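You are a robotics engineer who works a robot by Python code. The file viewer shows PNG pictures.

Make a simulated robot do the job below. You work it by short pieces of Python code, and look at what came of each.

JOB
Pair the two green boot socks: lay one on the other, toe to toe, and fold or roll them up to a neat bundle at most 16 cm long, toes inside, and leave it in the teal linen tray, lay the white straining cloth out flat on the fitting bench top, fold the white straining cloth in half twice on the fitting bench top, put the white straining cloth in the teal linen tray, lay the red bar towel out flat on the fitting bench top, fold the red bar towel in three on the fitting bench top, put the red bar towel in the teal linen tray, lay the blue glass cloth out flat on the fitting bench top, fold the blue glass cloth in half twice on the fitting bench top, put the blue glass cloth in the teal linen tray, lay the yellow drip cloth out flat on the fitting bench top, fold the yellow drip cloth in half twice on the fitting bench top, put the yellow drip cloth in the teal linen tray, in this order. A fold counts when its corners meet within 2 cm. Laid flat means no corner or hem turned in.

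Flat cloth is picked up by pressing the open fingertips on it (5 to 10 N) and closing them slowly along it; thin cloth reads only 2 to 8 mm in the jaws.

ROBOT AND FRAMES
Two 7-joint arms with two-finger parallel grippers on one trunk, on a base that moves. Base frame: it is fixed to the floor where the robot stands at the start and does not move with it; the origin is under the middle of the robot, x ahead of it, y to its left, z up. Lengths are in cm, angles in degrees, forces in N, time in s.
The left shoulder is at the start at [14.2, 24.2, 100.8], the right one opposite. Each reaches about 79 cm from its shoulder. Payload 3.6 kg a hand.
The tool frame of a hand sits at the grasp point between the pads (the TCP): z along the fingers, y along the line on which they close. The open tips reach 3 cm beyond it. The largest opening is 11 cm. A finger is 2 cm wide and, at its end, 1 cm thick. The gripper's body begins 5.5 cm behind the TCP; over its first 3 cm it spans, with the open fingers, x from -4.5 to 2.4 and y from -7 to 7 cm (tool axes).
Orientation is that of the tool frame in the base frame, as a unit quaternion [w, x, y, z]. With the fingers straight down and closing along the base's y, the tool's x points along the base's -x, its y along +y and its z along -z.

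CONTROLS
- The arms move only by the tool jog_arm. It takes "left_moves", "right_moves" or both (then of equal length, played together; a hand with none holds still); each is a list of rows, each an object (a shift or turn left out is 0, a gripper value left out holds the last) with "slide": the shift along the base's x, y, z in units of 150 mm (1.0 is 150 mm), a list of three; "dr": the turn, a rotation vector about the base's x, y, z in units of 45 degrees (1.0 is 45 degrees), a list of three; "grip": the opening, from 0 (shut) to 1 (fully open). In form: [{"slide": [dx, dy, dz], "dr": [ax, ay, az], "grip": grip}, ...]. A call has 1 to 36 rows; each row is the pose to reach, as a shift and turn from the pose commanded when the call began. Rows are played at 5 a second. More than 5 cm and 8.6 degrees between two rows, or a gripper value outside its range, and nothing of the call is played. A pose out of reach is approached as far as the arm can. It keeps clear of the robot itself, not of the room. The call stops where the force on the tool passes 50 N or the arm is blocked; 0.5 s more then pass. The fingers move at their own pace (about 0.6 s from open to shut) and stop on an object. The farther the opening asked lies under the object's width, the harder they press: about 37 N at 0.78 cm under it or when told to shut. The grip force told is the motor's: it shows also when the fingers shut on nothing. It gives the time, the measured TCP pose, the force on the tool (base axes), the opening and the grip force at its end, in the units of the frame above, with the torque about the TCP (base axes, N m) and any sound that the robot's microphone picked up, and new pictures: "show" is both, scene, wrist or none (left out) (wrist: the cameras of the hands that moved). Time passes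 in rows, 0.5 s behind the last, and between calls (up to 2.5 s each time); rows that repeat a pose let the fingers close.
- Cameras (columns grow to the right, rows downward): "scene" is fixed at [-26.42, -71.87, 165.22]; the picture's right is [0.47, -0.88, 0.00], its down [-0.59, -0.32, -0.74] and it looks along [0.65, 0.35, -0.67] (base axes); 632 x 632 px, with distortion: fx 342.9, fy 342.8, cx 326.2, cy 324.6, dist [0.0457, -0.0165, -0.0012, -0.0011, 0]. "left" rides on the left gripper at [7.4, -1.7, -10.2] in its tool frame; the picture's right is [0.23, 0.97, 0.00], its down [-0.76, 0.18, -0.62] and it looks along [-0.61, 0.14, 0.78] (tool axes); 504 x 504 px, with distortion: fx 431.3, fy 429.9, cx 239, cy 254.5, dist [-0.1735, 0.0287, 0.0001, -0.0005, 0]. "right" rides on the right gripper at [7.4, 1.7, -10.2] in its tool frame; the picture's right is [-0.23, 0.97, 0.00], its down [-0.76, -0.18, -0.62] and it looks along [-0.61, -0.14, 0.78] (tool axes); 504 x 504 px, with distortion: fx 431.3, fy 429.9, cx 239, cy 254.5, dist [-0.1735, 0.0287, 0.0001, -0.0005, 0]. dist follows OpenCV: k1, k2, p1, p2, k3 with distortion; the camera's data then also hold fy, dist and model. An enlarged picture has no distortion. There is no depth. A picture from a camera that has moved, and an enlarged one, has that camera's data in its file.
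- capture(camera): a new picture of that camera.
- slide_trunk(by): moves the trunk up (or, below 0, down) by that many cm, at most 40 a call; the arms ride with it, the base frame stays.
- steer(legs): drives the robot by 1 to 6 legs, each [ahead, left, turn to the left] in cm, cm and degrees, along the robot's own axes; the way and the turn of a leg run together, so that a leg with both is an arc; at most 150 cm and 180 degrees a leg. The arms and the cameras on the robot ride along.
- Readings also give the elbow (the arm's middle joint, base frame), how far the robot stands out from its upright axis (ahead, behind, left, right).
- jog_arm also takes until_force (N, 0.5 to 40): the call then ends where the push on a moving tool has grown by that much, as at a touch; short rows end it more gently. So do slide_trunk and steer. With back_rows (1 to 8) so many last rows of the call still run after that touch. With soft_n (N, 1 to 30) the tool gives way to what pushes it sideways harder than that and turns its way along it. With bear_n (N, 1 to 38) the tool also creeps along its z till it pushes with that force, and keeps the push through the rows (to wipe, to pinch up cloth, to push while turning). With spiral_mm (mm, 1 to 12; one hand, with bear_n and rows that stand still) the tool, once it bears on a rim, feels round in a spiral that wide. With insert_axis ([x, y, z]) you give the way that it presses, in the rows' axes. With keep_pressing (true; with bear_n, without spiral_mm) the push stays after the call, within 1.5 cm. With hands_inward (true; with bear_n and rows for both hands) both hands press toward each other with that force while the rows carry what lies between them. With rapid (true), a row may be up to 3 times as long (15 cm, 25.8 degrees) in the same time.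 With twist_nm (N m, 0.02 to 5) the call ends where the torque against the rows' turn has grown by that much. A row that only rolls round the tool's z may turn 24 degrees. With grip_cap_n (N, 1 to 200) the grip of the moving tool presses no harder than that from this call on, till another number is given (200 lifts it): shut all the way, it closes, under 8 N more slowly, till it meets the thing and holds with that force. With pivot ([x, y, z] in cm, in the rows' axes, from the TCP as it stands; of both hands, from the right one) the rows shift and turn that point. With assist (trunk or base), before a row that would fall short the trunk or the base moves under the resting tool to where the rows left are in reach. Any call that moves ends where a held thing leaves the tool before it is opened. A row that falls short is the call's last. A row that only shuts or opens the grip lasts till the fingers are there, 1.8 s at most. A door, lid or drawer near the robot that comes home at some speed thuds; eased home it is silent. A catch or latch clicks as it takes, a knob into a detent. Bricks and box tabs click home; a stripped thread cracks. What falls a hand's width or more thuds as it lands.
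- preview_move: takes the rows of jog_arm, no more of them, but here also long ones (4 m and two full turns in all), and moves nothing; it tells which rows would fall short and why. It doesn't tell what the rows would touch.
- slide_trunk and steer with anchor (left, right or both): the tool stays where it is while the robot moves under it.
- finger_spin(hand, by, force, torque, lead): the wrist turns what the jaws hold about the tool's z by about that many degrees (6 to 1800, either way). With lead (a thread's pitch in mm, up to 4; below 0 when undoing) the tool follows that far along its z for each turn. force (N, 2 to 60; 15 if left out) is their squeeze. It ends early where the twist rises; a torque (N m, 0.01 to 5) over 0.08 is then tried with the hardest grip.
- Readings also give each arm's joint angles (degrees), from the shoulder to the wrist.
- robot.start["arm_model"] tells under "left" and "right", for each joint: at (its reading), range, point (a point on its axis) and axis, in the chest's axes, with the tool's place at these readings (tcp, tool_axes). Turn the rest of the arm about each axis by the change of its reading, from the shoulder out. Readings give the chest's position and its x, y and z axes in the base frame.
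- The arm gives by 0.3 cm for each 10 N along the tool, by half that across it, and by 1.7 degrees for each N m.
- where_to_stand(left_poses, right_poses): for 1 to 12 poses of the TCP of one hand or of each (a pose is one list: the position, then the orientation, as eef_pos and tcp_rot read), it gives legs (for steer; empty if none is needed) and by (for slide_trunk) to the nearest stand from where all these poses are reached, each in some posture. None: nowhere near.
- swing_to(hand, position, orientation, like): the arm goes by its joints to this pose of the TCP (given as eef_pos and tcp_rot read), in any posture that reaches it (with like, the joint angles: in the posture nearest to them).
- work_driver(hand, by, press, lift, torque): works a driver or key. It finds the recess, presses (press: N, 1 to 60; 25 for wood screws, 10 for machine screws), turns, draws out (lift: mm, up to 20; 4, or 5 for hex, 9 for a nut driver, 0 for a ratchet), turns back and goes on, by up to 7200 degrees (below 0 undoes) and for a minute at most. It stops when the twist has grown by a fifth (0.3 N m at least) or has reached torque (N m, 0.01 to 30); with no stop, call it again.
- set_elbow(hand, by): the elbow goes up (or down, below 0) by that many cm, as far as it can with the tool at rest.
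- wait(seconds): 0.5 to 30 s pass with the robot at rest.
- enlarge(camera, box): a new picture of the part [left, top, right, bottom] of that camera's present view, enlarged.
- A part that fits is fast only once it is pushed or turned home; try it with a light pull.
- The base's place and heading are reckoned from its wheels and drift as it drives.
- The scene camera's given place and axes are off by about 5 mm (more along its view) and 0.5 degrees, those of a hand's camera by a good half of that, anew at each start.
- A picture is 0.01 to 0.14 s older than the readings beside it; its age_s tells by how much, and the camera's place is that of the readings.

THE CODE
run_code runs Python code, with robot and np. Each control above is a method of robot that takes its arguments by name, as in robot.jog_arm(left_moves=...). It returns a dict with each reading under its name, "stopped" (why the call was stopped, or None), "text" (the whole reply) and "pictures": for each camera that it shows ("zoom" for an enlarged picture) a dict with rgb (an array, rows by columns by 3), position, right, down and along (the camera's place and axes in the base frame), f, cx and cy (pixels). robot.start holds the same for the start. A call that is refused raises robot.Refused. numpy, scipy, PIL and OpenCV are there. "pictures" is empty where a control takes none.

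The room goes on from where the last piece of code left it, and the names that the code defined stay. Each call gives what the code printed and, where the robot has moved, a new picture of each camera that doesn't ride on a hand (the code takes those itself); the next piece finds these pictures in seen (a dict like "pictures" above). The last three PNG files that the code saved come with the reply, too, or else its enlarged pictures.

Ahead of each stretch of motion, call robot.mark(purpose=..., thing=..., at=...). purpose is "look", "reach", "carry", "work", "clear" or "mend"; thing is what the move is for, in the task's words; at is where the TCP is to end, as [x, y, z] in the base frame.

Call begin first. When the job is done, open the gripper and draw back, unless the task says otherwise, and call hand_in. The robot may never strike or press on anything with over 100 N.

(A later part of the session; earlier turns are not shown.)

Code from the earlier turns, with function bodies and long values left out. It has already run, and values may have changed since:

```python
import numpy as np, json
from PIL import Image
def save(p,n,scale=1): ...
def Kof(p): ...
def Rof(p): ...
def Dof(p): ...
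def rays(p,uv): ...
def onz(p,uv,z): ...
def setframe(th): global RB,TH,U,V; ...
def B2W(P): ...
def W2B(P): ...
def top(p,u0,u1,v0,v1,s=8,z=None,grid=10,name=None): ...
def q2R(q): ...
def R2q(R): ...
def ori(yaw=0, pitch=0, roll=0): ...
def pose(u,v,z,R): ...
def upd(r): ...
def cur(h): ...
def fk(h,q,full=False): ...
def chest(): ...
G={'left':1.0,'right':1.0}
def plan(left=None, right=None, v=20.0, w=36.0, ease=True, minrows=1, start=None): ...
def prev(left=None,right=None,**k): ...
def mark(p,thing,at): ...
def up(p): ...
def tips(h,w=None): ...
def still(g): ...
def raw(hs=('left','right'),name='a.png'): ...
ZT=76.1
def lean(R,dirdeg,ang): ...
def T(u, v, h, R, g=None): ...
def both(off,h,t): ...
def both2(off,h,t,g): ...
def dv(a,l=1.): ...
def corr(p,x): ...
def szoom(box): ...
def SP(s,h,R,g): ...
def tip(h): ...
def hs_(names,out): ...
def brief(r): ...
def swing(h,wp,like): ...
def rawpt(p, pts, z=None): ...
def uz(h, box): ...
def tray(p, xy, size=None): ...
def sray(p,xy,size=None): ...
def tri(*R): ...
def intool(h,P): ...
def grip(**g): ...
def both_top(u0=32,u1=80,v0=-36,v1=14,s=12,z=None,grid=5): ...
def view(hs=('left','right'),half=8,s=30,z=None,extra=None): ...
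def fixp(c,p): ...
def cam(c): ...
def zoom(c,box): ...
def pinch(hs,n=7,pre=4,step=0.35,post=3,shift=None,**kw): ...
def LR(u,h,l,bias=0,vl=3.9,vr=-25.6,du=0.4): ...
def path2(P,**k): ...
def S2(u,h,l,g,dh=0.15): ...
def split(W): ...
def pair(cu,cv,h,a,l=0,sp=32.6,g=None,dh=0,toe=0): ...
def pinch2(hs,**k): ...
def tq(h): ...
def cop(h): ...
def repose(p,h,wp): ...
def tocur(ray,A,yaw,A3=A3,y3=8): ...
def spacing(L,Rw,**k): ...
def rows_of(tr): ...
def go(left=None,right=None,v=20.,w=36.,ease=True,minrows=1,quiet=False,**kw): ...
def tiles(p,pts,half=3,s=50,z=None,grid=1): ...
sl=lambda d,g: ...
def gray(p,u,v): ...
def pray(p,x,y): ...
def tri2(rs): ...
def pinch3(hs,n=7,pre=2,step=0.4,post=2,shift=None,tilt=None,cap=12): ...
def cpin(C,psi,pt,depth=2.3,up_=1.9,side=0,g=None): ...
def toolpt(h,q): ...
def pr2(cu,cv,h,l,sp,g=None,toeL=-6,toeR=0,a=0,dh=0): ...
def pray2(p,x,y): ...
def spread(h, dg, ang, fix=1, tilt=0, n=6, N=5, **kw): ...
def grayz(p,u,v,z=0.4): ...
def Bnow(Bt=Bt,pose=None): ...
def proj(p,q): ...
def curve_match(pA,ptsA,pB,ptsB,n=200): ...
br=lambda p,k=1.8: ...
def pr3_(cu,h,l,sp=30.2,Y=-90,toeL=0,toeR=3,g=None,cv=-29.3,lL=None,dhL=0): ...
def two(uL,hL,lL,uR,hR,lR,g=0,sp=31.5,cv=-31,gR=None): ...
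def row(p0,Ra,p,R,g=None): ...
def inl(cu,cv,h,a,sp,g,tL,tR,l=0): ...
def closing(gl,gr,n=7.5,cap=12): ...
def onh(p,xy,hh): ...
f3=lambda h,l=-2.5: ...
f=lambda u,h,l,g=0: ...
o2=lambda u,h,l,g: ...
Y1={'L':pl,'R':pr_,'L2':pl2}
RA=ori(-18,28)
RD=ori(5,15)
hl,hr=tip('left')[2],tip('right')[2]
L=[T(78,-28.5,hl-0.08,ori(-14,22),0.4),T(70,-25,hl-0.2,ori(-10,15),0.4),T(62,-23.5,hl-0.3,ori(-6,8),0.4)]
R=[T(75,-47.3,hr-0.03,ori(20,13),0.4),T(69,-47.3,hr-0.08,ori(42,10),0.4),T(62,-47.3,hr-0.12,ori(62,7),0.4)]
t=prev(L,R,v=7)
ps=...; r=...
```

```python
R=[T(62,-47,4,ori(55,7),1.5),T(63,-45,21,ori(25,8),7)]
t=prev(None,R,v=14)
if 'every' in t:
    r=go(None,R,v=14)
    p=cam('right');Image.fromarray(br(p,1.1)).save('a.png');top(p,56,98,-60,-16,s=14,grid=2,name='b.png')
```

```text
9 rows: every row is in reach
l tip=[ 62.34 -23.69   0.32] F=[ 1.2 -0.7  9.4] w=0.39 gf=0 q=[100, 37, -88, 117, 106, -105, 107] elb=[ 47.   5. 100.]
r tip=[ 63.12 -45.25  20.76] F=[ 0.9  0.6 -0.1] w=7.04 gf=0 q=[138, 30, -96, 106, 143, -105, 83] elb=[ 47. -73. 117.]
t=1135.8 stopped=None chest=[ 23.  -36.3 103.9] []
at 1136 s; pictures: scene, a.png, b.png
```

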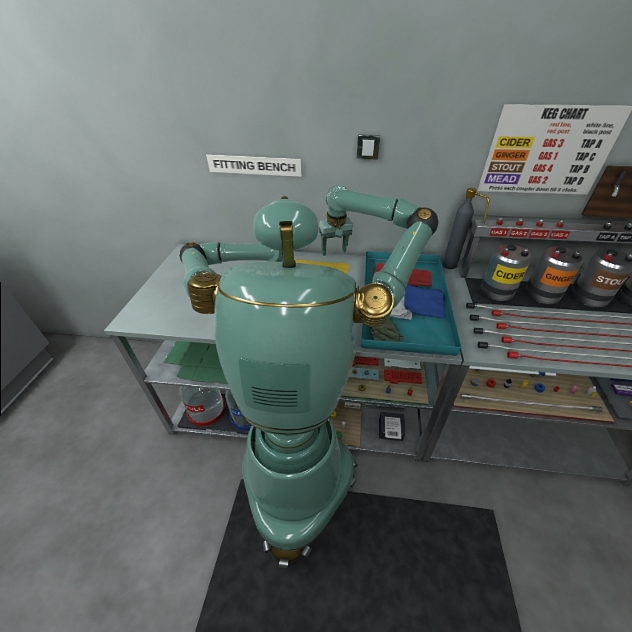

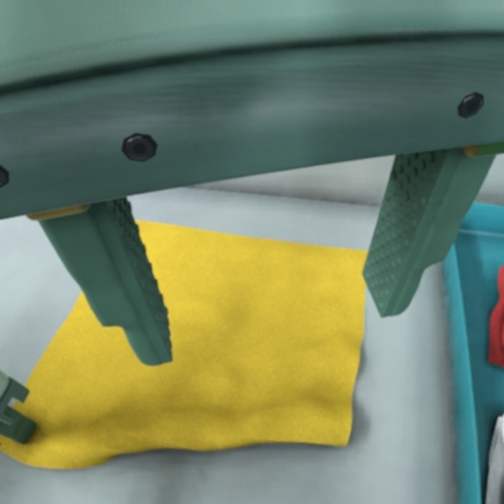

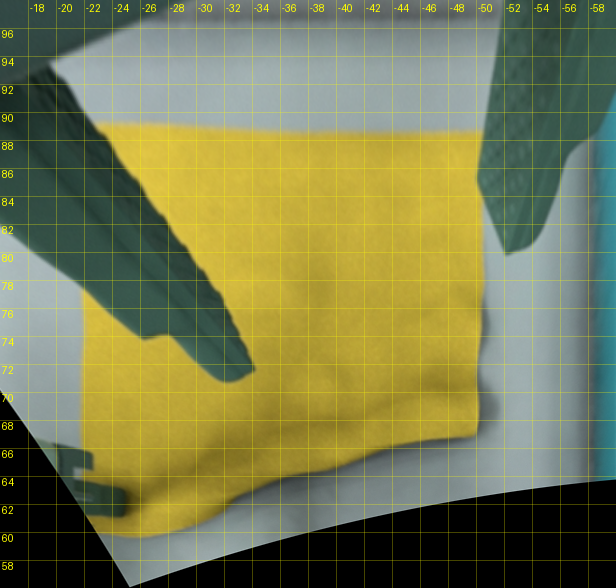

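```python
RD=ori(60,5)
go(None,[T(70,-47.6,6,RD,1.5),T(71.5,-47.8,1.6,RD,0.4)],v=14,quiet=True)
r=go(None,[T(71.5,-47.8,-0.3,RD,0.4)],v=4,until_force=3,quiet=True)
r=upd(robot.jog_arm(left_moves=[still(G['left'])]*3,right_moves=[still(G['right'])]*3,bear_n=4.5));brief(r)
N=10;mv={h+'_moves':[sl([-12.5*k/N,0,0],G[h]) for k in range(1,N+1)] for h in('left','right')}
t=robot.preview_move(**mv)['text'];print(t)
if 'every' in t:
    r=upd(robot.jog_arm(**mv,bear_n=4.5));brief(r)
    ps={h:cam(h) for h in('left','right')};Image.fromarray(np.hstack([br(ps[h],1.1) for h in ps])).save('a.png')
```

```text
l tip=[ 62.36 -23.47   0.12] F=[ 0.4 -0.6  0.9] w=0.39 gf=0 q=[100, 37, -88, 117, 106, -105, 107] elb=[ 48.   4. 100.]
r tip=[ 71.47 -47.6    0.14] F=[ 0.1 -0.7  1.6] w=0.41 gf=0 q=[103, 30, -90, 90, 114, -98, 31] elb=[ 50. -73. 101.]
t=1139.8 stopped=stopped in row 4 (right hand): the force on the tool changed by as much as was asked; the commanded pose now lies on the row's line, as far along as the tool got chest=[ 23.1 -36.4 104. ] ["stopped in row 4 (right hand): the force on the tool changed by as much as was asked; the commanded pose now lies on the row's line, as far along as the tool got"]
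l tip=[ 62.36 -23.46   0.11] F=[-0.4 -0.7  5.9] w=0.39 gf=0 q=[100, 37, -88, 117, 106, -105, 106] elb=[ 48.   4. 100.]
r tip=[ 71.48 -47.58   0.12] F=[-1.  -0.1  4.6] w=0.41 gf=0 q=[103, 30, -90, 89, 114, -98, 31] elb=[ 50. -73. 101.]
t=1140.6 stopped=None chest=[ 23.  -36.3 103.9] ['left_mean force: [0.14, -0.66, 3.29]', 'right_mean force: [0.17, -0.45, 2.94]']
every row is in reach
l tip=[ 49.9  -23.33   0.13] F=[ 2.8  0.7 11.4] w=0.39 gf=0 q=[102, 40, -96, 142, 103, -108, 131] elb=[ 47.   6. 101.]
r tip=[ 58.99 -47.75   0.11] F=[2.3 0.6 5.8] w=0.40 gf=0 q=[105, 39, -94, 120, 110, -97, 53] elb=[ 48. -78. 102.]
t=1143.0 stopped=None chest=[ 23.  -36.3 103.8] []
at 1143 s; pictures: scene, a.png
```

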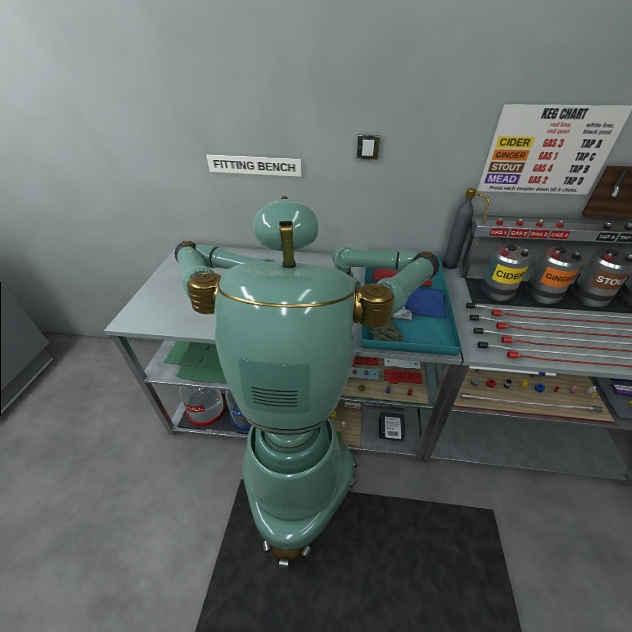

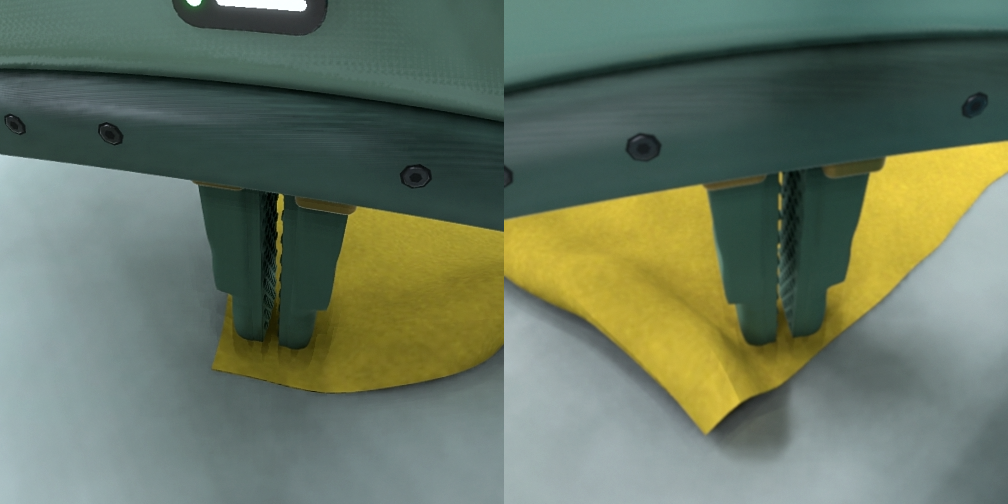

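```python
pr_=uz('right',[130,310,290,470]);pr2_=uz('right',[0,200,200,400]);Image.fromarray(np.hstack([br(pr_,1.3),br(pr2_,1.2)])).save('a.png')
```

```text
at 1143 s; pictures: a.png
```

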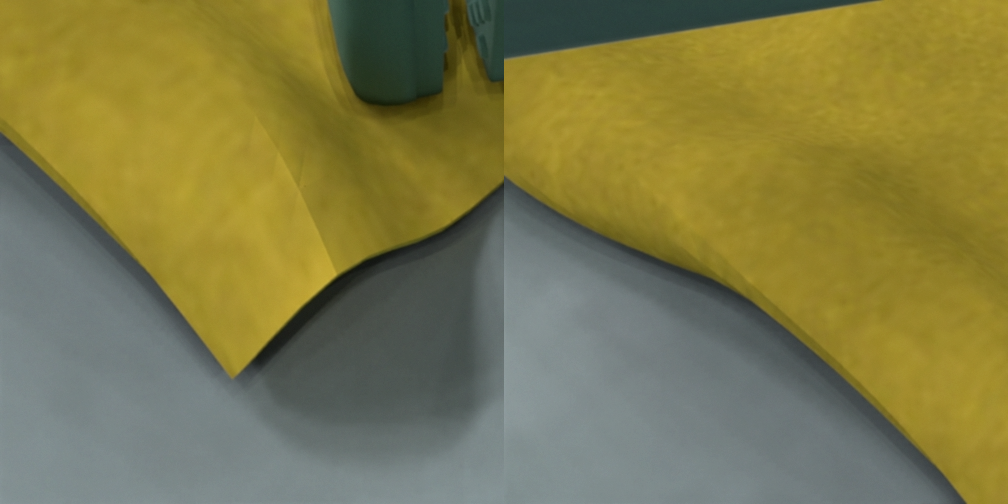

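```python
import inspect
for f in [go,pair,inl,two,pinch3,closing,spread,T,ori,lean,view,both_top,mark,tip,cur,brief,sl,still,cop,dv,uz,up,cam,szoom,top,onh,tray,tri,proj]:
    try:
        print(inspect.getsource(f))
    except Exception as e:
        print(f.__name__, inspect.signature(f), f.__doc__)
print(tips())
```

```text
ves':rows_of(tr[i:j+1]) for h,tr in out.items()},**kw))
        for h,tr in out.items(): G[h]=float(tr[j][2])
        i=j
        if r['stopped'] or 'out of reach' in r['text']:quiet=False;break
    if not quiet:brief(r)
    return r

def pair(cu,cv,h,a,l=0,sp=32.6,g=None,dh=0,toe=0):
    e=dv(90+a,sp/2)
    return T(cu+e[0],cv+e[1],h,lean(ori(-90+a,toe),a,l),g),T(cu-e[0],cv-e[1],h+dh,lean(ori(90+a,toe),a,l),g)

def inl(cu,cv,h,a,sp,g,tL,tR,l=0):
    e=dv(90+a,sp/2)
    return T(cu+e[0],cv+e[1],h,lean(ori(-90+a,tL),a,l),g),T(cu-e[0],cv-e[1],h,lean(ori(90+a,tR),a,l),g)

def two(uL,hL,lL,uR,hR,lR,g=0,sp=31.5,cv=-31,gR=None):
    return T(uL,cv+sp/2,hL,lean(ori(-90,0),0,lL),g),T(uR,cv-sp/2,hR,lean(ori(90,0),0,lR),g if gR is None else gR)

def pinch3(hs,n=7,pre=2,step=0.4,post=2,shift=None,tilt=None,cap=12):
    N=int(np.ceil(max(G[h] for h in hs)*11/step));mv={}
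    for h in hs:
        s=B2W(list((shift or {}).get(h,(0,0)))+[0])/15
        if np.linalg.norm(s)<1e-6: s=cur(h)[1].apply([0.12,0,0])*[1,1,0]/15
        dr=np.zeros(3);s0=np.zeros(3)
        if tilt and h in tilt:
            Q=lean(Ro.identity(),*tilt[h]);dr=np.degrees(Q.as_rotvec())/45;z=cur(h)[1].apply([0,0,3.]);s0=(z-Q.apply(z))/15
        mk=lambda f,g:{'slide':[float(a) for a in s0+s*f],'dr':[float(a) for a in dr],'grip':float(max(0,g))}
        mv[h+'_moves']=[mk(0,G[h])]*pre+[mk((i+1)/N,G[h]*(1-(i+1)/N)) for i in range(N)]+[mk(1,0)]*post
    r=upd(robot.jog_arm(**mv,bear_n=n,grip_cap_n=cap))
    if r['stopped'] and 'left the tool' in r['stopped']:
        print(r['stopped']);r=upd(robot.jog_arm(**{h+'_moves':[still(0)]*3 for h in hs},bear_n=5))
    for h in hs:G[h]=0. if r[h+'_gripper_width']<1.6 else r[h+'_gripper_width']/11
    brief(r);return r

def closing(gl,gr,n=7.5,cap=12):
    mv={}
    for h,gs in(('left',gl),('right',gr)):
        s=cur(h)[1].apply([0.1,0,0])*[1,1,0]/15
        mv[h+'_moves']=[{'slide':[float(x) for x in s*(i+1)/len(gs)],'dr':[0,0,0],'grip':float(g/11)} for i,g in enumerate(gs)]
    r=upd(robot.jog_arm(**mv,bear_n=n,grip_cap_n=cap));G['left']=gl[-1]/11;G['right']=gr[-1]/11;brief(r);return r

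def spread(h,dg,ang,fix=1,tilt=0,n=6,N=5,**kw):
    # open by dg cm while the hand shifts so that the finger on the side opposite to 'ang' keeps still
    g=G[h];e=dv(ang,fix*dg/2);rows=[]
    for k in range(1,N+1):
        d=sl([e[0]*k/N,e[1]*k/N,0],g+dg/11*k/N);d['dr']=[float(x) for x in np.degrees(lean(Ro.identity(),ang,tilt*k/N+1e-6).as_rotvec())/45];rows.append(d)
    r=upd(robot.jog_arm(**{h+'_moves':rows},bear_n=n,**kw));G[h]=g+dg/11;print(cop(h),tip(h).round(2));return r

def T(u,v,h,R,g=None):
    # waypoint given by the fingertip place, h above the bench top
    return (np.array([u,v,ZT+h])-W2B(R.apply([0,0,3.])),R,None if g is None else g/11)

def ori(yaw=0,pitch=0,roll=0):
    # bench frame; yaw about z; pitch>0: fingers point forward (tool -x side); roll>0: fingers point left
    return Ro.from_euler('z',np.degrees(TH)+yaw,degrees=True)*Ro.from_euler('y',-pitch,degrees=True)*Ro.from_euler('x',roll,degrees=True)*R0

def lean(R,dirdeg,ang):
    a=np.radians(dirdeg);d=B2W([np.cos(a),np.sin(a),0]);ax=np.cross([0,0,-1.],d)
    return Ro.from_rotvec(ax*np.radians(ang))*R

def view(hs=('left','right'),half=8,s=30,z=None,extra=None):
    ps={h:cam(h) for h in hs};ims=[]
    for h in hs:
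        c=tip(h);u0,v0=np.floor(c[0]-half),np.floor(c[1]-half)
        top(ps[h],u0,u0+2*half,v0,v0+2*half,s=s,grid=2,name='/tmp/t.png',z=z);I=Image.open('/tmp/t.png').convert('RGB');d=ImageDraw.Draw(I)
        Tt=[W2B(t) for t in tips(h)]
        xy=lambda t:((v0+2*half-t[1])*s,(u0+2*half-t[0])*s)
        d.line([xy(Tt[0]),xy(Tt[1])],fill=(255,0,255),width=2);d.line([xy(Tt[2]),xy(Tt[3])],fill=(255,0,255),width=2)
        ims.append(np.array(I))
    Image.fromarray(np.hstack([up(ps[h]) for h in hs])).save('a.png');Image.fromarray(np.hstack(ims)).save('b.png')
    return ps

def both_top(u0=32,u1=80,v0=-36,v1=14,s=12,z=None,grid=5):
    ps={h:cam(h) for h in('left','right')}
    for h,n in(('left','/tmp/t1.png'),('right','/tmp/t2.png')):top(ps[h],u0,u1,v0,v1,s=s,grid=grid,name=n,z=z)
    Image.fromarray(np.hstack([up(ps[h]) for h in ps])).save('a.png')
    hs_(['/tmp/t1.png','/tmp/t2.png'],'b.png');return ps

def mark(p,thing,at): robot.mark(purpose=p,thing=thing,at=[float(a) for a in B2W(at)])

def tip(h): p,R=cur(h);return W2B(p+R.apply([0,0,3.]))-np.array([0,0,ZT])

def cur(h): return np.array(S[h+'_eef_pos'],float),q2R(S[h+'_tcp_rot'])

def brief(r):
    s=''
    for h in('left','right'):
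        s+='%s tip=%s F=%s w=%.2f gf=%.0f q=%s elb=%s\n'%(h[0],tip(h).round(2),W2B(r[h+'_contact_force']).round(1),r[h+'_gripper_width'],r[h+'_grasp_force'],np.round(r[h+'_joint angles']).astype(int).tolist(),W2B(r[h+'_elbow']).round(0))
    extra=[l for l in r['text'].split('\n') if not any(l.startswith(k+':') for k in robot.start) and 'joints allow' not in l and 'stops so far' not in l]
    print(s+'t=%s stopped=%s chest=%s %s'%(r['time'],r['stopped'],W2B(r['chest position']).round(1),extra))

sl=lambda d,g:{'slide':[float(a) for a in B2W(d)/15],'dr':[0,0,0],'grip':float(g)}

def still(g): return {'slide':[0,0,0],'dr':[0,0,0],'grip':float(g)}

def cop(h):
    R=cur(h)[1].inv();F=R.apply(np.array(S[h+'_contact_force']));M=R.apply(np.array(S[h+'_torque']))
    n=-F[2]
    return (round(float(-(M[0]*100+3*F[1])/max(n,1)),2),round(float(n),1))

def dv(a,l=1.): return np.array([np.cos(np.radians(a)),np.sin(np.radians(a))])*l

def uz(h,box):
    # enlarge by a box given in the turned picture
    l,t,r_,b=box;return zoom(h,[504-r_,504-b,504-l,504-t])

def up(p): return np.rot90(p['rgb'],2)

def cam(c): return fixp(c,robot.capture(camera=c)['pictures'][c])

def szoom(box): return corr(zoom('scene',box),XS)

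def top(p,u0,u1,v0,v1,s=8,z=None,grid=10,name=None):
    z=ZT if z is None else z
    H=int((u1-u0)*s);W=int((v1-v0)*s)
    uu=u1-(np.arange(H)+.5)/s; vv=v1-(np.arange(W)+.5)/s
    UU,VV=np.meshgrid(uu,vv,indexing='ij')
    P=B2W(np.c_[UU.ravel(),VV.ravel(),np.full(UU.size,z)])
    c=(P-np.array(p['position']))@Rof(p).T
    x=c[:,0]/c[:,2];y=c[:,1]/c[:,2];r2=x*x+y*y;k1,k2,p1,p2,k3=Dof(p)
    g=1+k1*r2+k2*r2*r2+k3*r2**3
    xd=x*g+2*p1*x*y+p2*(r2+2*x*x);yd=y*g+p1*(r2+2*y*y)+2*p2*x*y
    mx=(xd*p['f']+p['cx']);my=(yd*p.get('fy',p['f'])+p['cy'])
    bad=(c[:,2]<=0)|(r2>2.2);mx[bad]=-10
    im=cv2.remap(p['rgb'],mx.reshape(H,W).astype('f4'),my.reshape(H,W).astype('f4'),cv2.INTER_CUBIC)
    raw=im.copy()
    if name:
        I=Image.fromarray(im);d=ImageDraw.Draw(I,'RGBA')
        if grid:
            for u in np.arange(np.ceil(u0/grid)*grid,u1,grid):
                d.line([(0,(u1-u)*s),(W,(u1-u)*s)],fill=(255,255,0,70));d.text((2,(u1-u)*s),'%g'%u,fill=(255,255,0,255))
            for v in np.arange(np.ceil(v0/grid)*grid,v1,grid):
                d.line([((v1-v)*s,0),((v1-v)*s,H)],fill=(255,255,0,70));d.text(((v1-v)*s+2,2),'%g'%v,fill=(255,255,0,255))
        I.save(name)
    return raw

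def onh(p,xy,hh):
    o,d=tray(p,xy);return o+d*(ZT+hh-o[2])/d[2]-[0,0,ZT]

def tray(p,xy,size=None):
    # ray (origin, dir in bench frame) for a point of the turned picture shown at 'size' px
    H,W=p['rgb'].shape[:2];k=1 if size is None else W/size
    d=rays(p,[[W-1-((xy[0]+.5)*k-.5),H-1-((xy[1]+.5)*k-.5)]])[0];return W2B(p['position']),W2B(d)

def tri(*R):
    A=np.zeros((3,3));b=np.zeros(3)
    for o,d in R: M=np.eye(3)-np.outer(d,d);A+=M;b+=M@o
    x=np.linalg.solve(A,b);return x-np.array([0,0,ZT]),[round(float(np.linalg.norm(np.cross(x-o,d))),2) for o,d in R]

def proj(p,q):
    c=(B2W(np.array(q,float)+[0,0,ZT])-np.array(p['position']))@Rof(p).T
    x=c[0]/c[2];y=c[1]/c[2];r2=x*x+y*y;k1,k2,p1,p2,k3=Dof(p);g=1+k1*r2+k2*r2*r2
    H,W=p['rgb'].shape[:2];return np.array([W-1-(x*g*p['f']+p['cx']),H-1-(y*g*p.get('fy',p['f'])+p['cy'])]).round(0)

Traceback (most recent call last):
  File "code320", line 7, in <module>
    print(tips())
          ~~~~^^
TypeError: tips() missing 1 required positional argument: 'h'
at 1143 s; pictures: none, as the robot has not moved
```

```python
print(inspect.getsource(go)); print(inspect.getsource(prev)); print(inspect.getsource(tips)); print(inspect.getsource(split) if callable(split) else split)
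print(tip('left'),tip('right'),G)
ps=both_top(40,84,-58,-14,s=11)
```

```text
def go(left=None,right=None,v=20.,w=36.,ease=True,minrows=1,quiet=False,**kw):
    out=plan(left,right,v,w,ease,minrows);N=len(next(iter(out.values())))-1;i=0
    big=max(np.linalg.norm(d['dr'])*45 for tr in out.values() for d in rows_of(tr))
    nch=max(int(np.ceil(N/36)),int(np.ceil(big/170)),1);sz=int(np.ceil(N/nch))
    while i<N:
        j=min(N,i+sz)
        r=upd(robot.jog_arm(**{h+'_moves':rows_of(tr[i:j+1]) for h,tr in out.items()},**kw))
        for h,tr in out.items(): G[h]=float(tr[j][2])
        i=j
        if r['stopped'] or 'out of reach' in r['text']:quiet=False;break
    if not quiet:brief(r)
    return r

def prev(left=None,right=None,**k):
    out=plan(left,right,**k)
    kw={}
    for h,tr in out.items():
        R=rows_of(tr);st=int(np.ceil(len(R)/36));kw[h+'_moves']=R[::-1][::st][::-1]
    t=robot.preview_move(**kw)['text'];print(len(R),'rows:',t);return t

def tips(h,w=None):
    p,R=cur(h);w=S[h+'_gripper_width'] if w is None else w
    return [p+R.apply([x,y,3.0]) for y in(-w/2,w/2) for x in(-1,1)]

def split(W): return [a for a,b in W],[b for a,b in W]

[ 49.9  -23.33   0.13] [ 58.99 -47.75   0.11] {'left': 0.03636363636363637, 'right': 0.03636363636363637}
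at 1143 s; pictures: t2.png, a.png, b.png
```

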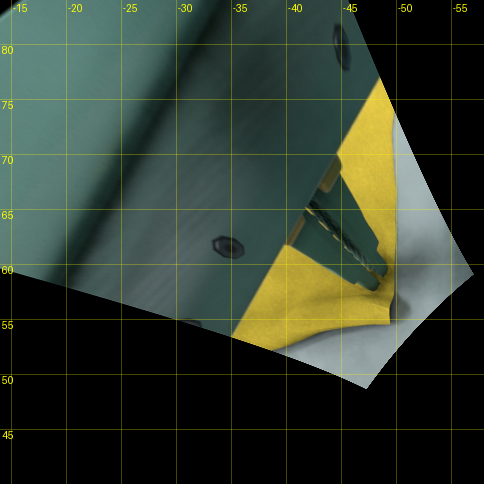

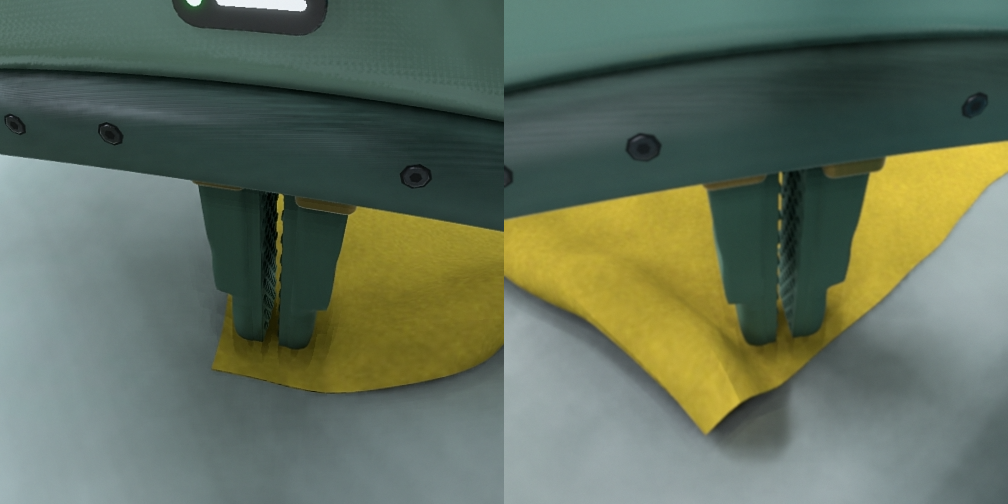

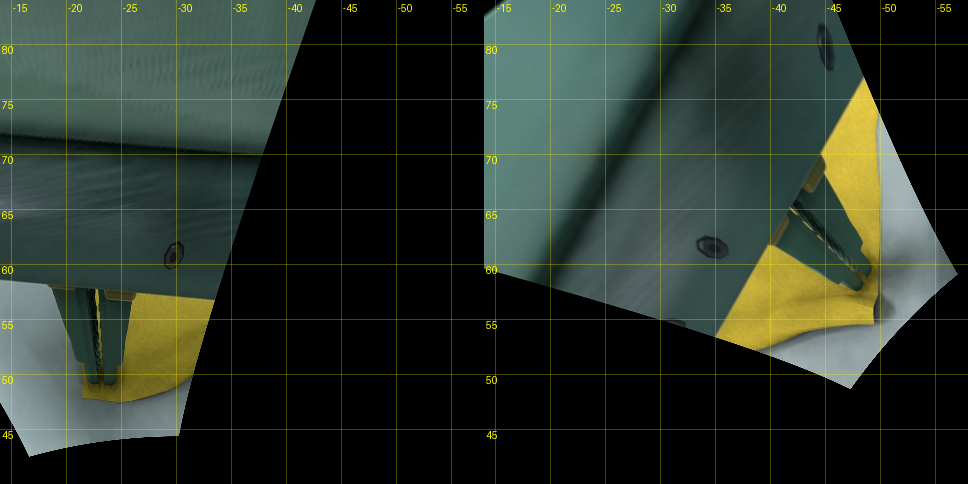

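```python
Lw=[T(50.1,-23.3,3,ori(-8,8),1.0),T(60,-23.6,9,ori(-48,4),3),T(72.5,-24,8,lean(ori(-90,0),0,3),4.5)]
Rw=[T(59.1,-47.8,3,ori(61,5),1.0),T(65,-48,9,ori(75,3),3),T(72,-48.3,8,lean(ori(90,0),0,3),4.5)]
t=prev(Lw,Rw)
if 'every' in t:
    mark('reach','far corners of the yellow drip cloth',[73.6,-36,ZT+3])
    go(Lw,Rw)
    ps=both_top(44,84,-58,-14,s=11)
```

```text
14 rows: every row is in reach
l tip=[ 72.33 -24.38   7.63] F=[-0.5 -0.7 -0.1] w=4.50 gf=0 q=[101, 24, -72, 85, 123, -128, 14] elb=[ 51.  -2. 101.]
r tip=[ 71.78 -48.25   7.98] F=[-0.1  0.7 -0.5] w=4.51 gf=0 q=[111, 27, -86, 88, 126, -114, 9] elb=[ 51. -72. 105.]
t=1147.0 stopped=None chest=[ 23.2 -36.2 103.8] []
at 1147 s; pictures: scene, t2.png, a.png, b.png
```

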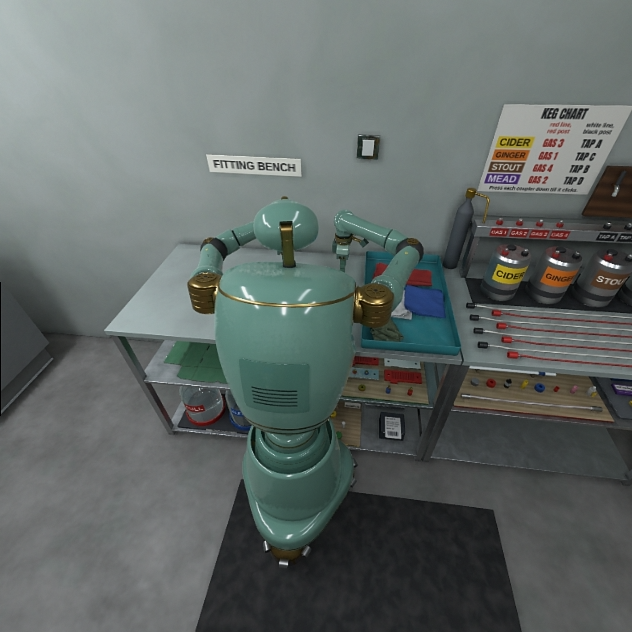

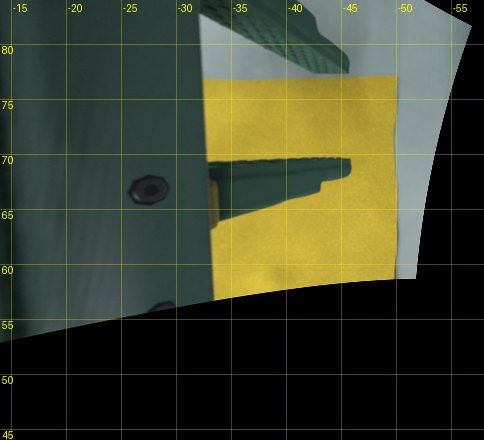

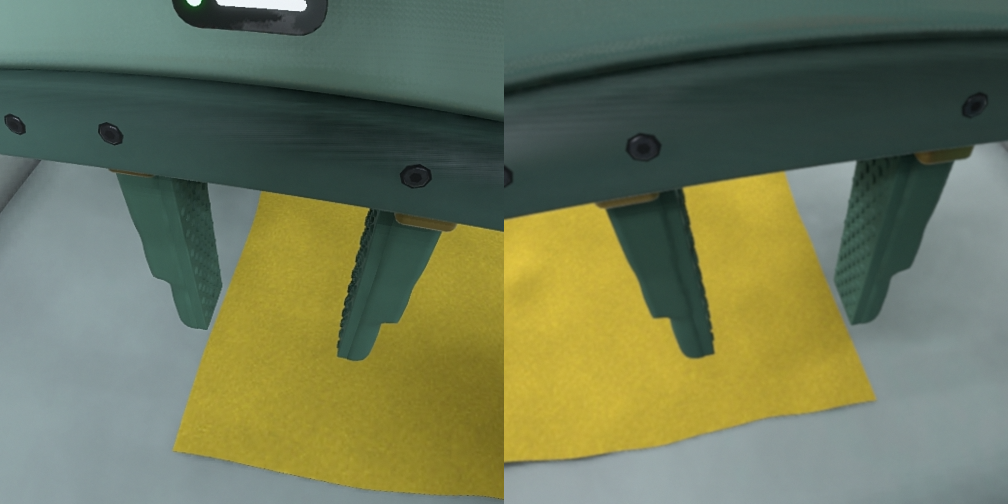

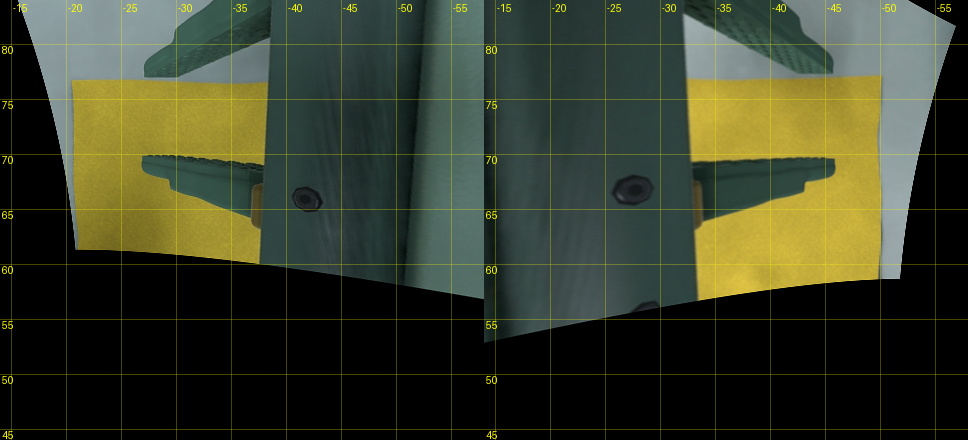

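```python
Lw=[T(73.7,-22.5,2.5,ori(-90,0),4.5),T(73.75,-22.5,0.5,ori(-90,0),4.5)]
Rw=[T(74.1,-48.0,2.5,ori(90,0),4.5),T(74.15,-48.0,0.5,ori(90,0),4.5)]
t=prev(Lw,Rw)
if 'every' in t:
    mark('reach','far corners of the yellow drip cloth',[74,-35.3,ZT+3])
    go(Lw,Rw,v=12)
    r=upd(robot.jog_arm(left_moves=[still(G['left'])]*5,right_moves=[still(G['right'])]*5,bear_n=7));brief(r);print(cop('left'),cop('right'))
    ps=view(half=7)
```

```text
4 rows: every row is in reach
l tip=[ 73.66 -22.43   0.45] F=[ 0.7 -0.5  0.1] w=4.50 gf=0 q=[92, 23, -69, 78, 114, -123, 3] elb=[50. -2. 96.]
r tip=[ 74.2  -48.01   0.13] F=[0.5 0.4 1.1] w=4.51 gf=0 q=[101, 23, -85, 77, 117, -109, -1] elb=[ 52. -70. 100.]
t=1148.5 stopped=None chest=[ 23.1 -36.2 103.9] []
l tip=[ 73.59 -22.44   0.02] F=[-0.5  2.6  7.8] w=4.50 gf=0 q=[91, 23, -69, 78, 113, -123, 3] elb=[50. -2. 96.]
r tip=[ 73.95 -47.97   0.12] F=[-0.5 -1.6  6.4] w=4.51 gf=0 q=[101, 23, -85, 77, 117, -108, -1] elb=[ 52. -70. 100.]
t=1149.7 stopped=None chest=[ 23.1 -36.5 104. ] ['left_mean force: [-0.34, 0.61, 4.67]', 'right_mean force: [0.75, 0.0, 5.72]']
(-0.49, 7.8) (-0.03, 6.4)
at 1150 s; pictures: scene, t.png, a.png, b.png
```

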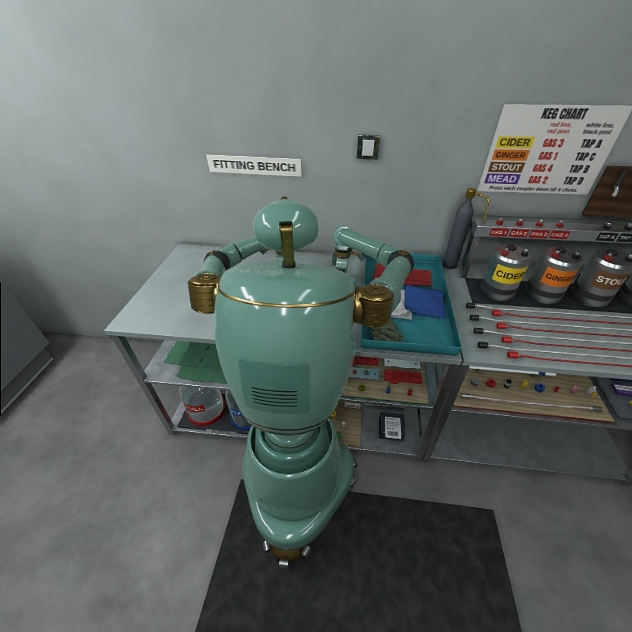

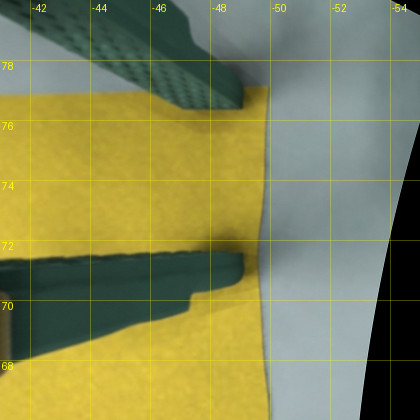

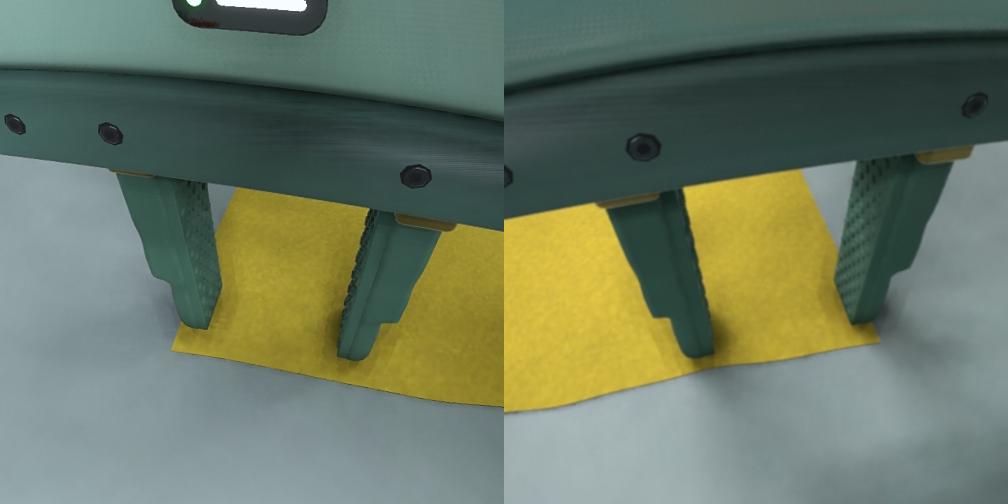

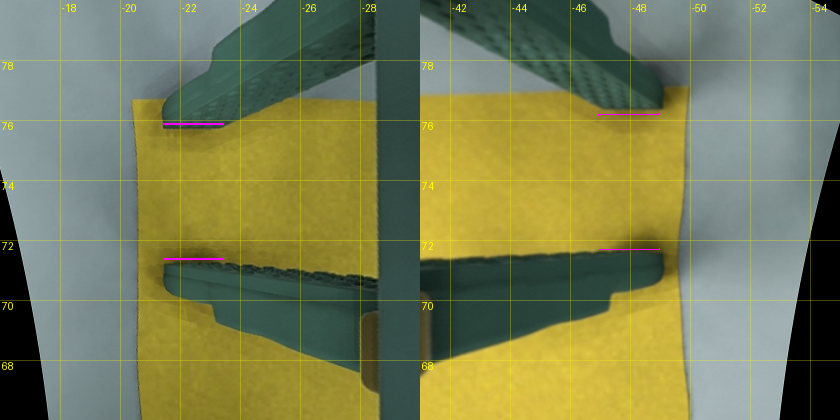

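```python
mark('work','pinch the far corners of the yellow drip cloth',[73.8,-35.3,ZT+3])
r=pinch3(('left','right'),n=7.5,pre=1)
ps=view(half=7)
```

```text
l tip=[ 73.67 -22.38   0.02] F=[-1.1 -1.3  7.8] w=0.18 gf=13 q=[91, 23, -69, 78, 113, -123, 3] elb=[50. -2. 96.]
r tip=[ 74.05 -47.94   0.03] F=[0.9 1.5 6. ] w=0.24 gf=12 q=[101, 23, -85, 77, 116, -108, -1] elb=[ 52. -70. 100.]
t=1165.0 stopped=None chest=[ 23.1 -36.5 103.9] ['left_mean force: [0.17, -1.47, 7.2]', 'right_mean force: [0.06, 2.11, 7.25]']
at 1165 s; pictures: scene, t.png, a.png, b.png
```

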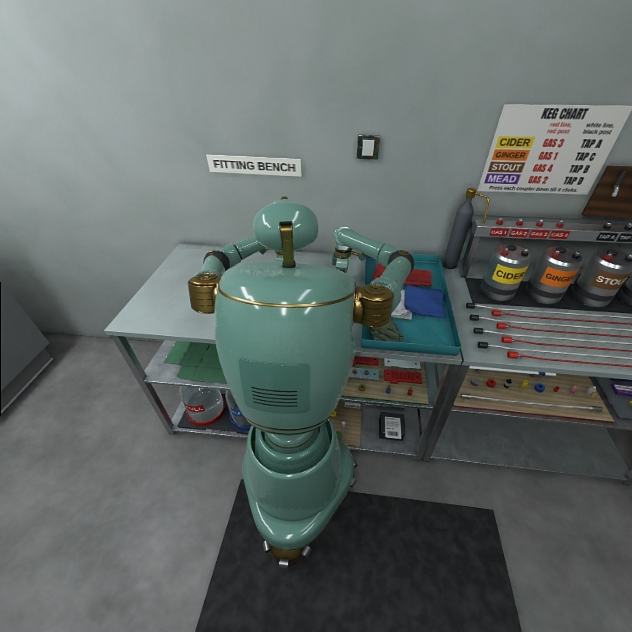

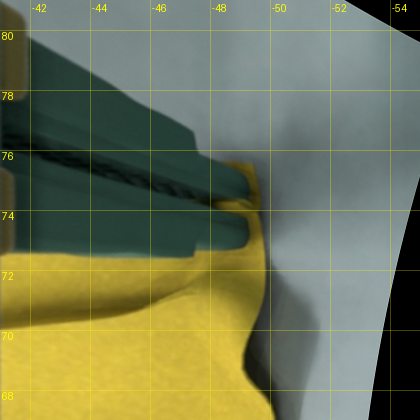

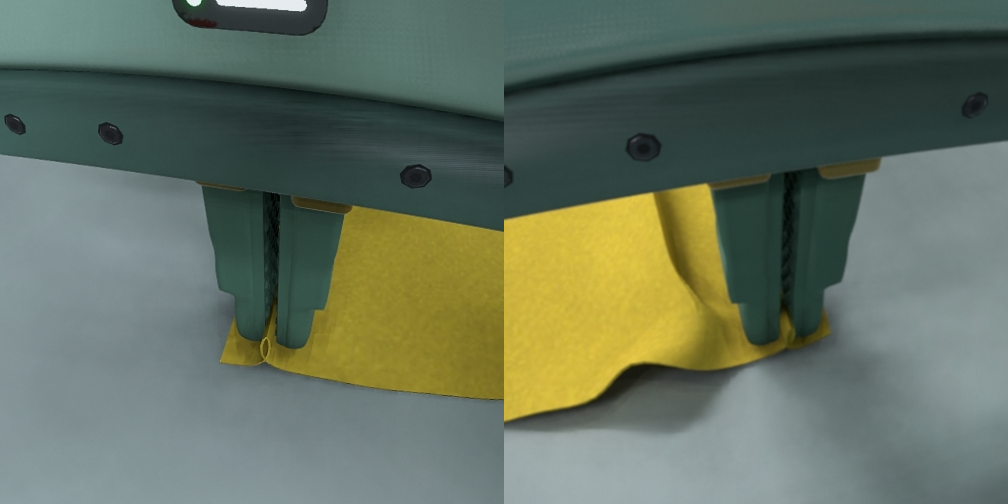

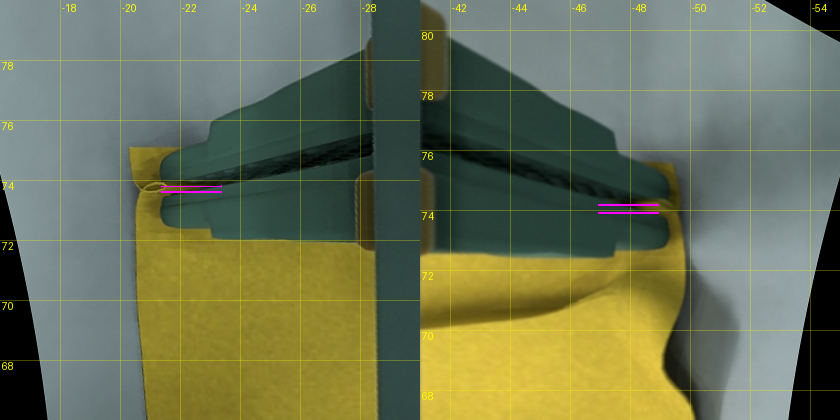

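```python
cv_=-35.3
W=[pair(73.3,-35.15,2.5,0,0,25.5,0),pair(67,cv_,8,0,0,25.5,0),pair(58,cv_,10,0,0,25.5,0)]
Lw,Rw=split(W);t=prev(Lw,Rw)
if 'every' in t:
    mark('work','lift the yellow drip cloth to lay it flat',[55,cv_,ZT+36])
    r=go(Lw,Rw,v=16)
    if not r['stopped']:
        r=upd(robot.slide_trunk(by=24));brief(r)
    ps={h:cam(h) for h in('left','right')};Image.fromarray(np.hstack([up(ps[h]) for h in ps])).save('a.png')
```

```text
7 rows: every row is in reach
l tip=[ 58.12 -22.48   9.57] F=[ 0.4 -1.4 -0.9] w=0.18 gf=12 q=[106, 38, -78, 120, 137, -125, 35] elb=[ 47.   5. 104.]
r tip=[ 58.   -48.19   9.41] F=[-0.1  0.6 -0.9] w=0.24 gf=12 q=[117, 36, -90, 120, 133, -111, 30] elb=[ 49. -76. 108.]
t=1167.2 stopped=None chest=[ 23.2 -36.4 104. ] []
l tip=[ 58.02 -22.51  33.42] F=[-0.3 -0.4 -0.1] w=0.18 gf=12 q=[103, 34, -92, 102, 131, -110, 13] elb=[ 40.   3. 132.]
r tip=[ 58.11 -48.08  33.42] F=[-0.9  0.4 -0.4] w=0.24 gf=11 q=[106, 32, -96, 102, 132, -106, 14] elb=[ 41. -74. 133.]
t=1170.8 stopped=None chest=[ 15.6 -36.5 128.3] []
at 1171 s; pictures: scene, a.png
```

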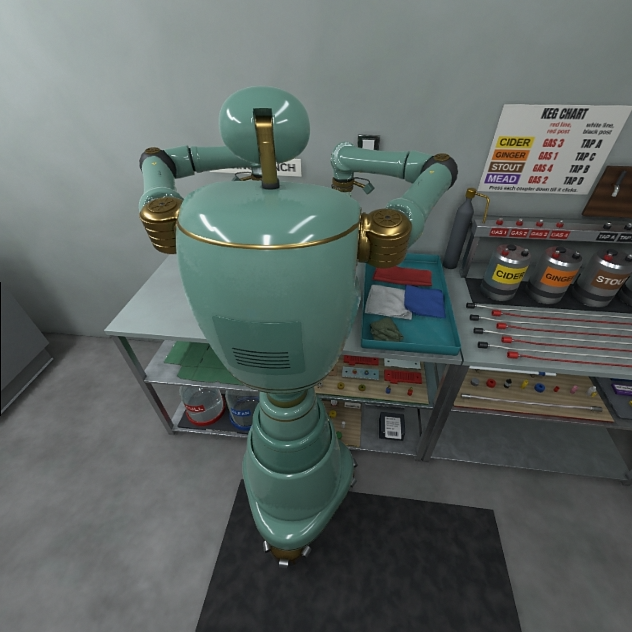

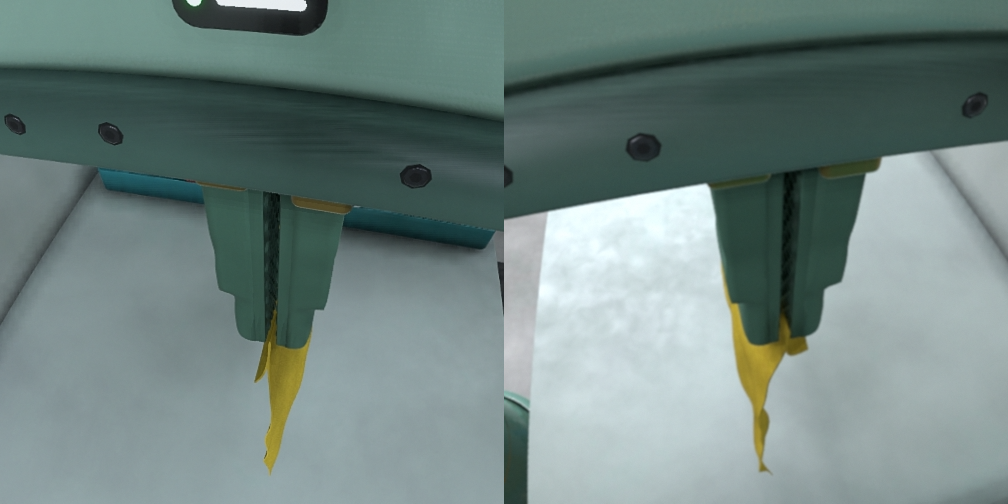

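```python
zl=uz('left',[200,330,370,500]);zr=uz('right',[180,330,350,500])
Image.fromarray(np.hstack([up(zl),up(zr)])).save('a.png')
for h,xy in(('left',(269,474)),('right',(771-504,472))):
    o,d=tray(ps[h],xy)
    vv=tip(h)[1]+(1.8 if h=='left' else -1.8)
    q=o+d*(vv-o[1])/d[1];print(h,q-[0,0,ZT])
```

```text
left [ 57.52 -20.71  13.68]
right [ 57.46 -49.88  12.14]
at 1172 s; pictures: a.png
```

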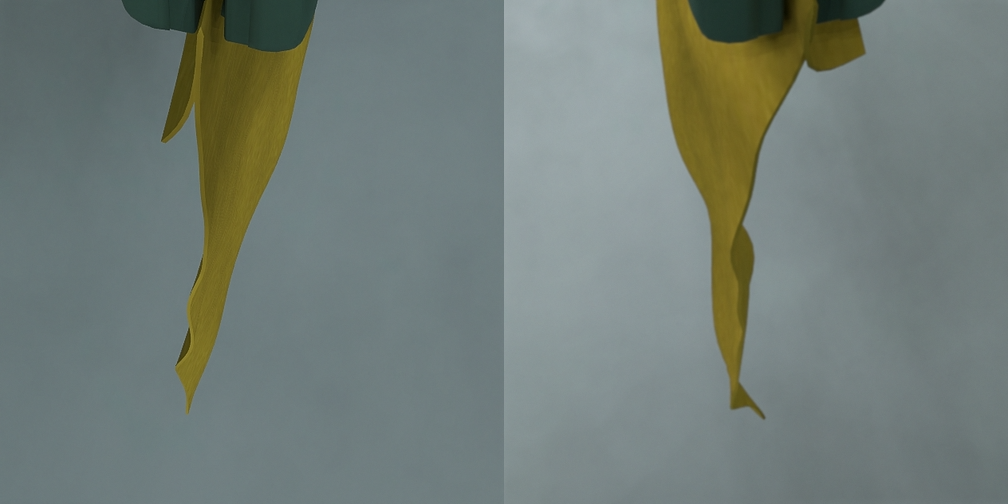

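```python
cv_=-35.6;sp_=25.5
P1=[(46,31,-6),(36,29.3,-13),(30.2,27,-17),(29.8,19.5,-17)]
P2=[(36,15.5,-17),(45,10.5,-15),(55,5.5,-12),(63.5,2.8,-5)]
W=[pair(u,cv_,h,0,l,sp_,0) for u,h,l in P1+P2]
Lw,Rw=split(W);t=prev(Lw,Rw)
if 'every' in t:
    mark('work','lay the yellow drip cloth out flat',[63.5,cv_,ZT+6])
    r=go(Lw[:4],Rw[:4],v=15)
    ps={h:cam(h) for h in('left','right')};Image.fromarray(np.hstack([up(ps[h]) for h in ps])).save('a.png')
```

```text
20 rows: right hand would fall short: row 8, 9 (row 8: the arm would meet the robot's body; short by 1.3 cm and 1.0 degrees; another posture of the arm reaches the last pose; with assist the robot looks for a place from which the rows are in reach)
at 1172 s; pictures: scene
```

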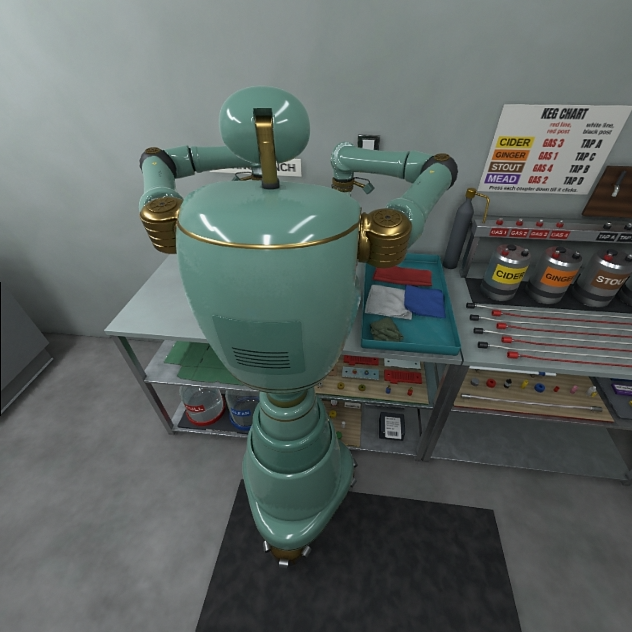

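```python
for cv_,l in((-35.6,-21),(-36.3,-21),(-36.3,-25),(-35.6,-25)):
    P1=[(46,31,-8),(36,29.3,l+4),(30.2,27,l),(29.8,19.5,l)]
    P2=[(36,15.5,l),(45,10.5,l+3),(55,5.5,-12),(63.5,2.8,-5)]
    W=[pair(u,cv_,h,0,l_,sp_,0) for u,h,l_ in P1+P2]
    Lw,Rw=split(W);print(cv_,l);t=prev(Lw,Rw)
```

```text
-35.6 -21
20 rows: right hand would fall short: row 8 (row 8: the arm would meet the robot's body; short by 0.8 cm and 1.0 degrees; another posture of the arm reaches the last pose; with assist the robot looks for a place from which the rows are in reach)
-36.3 -21
20 rows: every row is in reach
-36.3 -25
19 rows: every row is in reach
-35.6 -25
19 rows: every row is in reach
at 1172 s; pictures: scene
```

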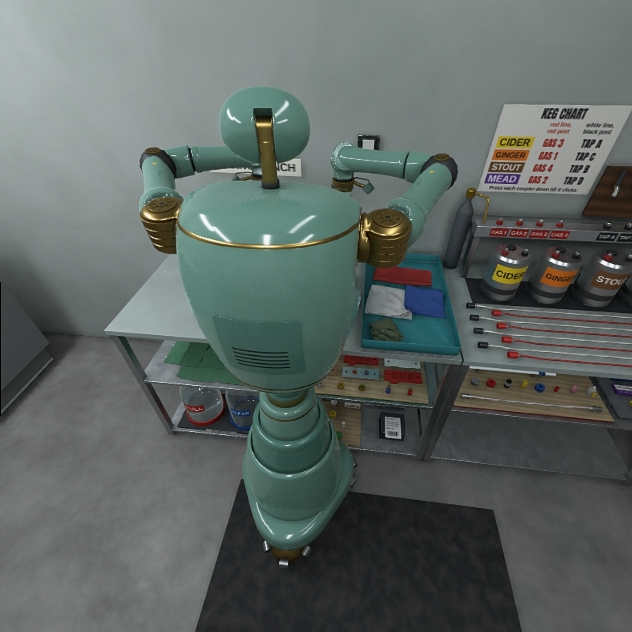

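```python
cv_=-36.1;l=-24
P1=[(46,31,-10),(36,29.3,l+4),(30.2,27,l),(29.9,19.5,l)]
P2=[(36,15.5,l),(45,10.5,l+4),(55,5.5,-12),(63.5,2.8,-5)]
W=[pair(u,cv_,h,0,l_,sp_,0) for u,h,l_ in P1+P2]
Lw,Rw=split(W);t=prev(Lw[:4],Rw[:4],v=15)
if 'every' in t:
    mark('work','lay the yellow drip cloth out flat',[63.5,cv_,ZT+6])
    r=go(Lw[:4],Rw[:4],v=15)
    ps={h:cam(h) for h in('left','right')};Image.fromarray(np.hstack([up(ps[h]) for h in ps])).save('a.png')
```

```text
13 rows: every row is in reach
l tip=[ 29.88 -23.36  19.7 ] F=[-0.5 -0.7  0.1] w=0.18 gf=12 q=[83, 38, -107, 138, 116, -92, 36] elb=[ 39.   5. 122.]
r tip=[ 29.76 -48.82  19.69] F=[-0.6  0.4 -0.4] w=0.24 gf=12 q=[86, 36, -110, 138, 115, -88, 36] elb=[ 40. -77. 123.]
t=1176.0 stopped=None chest=[ 15.5 -36.5 128.2] []
at 1176 s; pictures: scene, a.png
```

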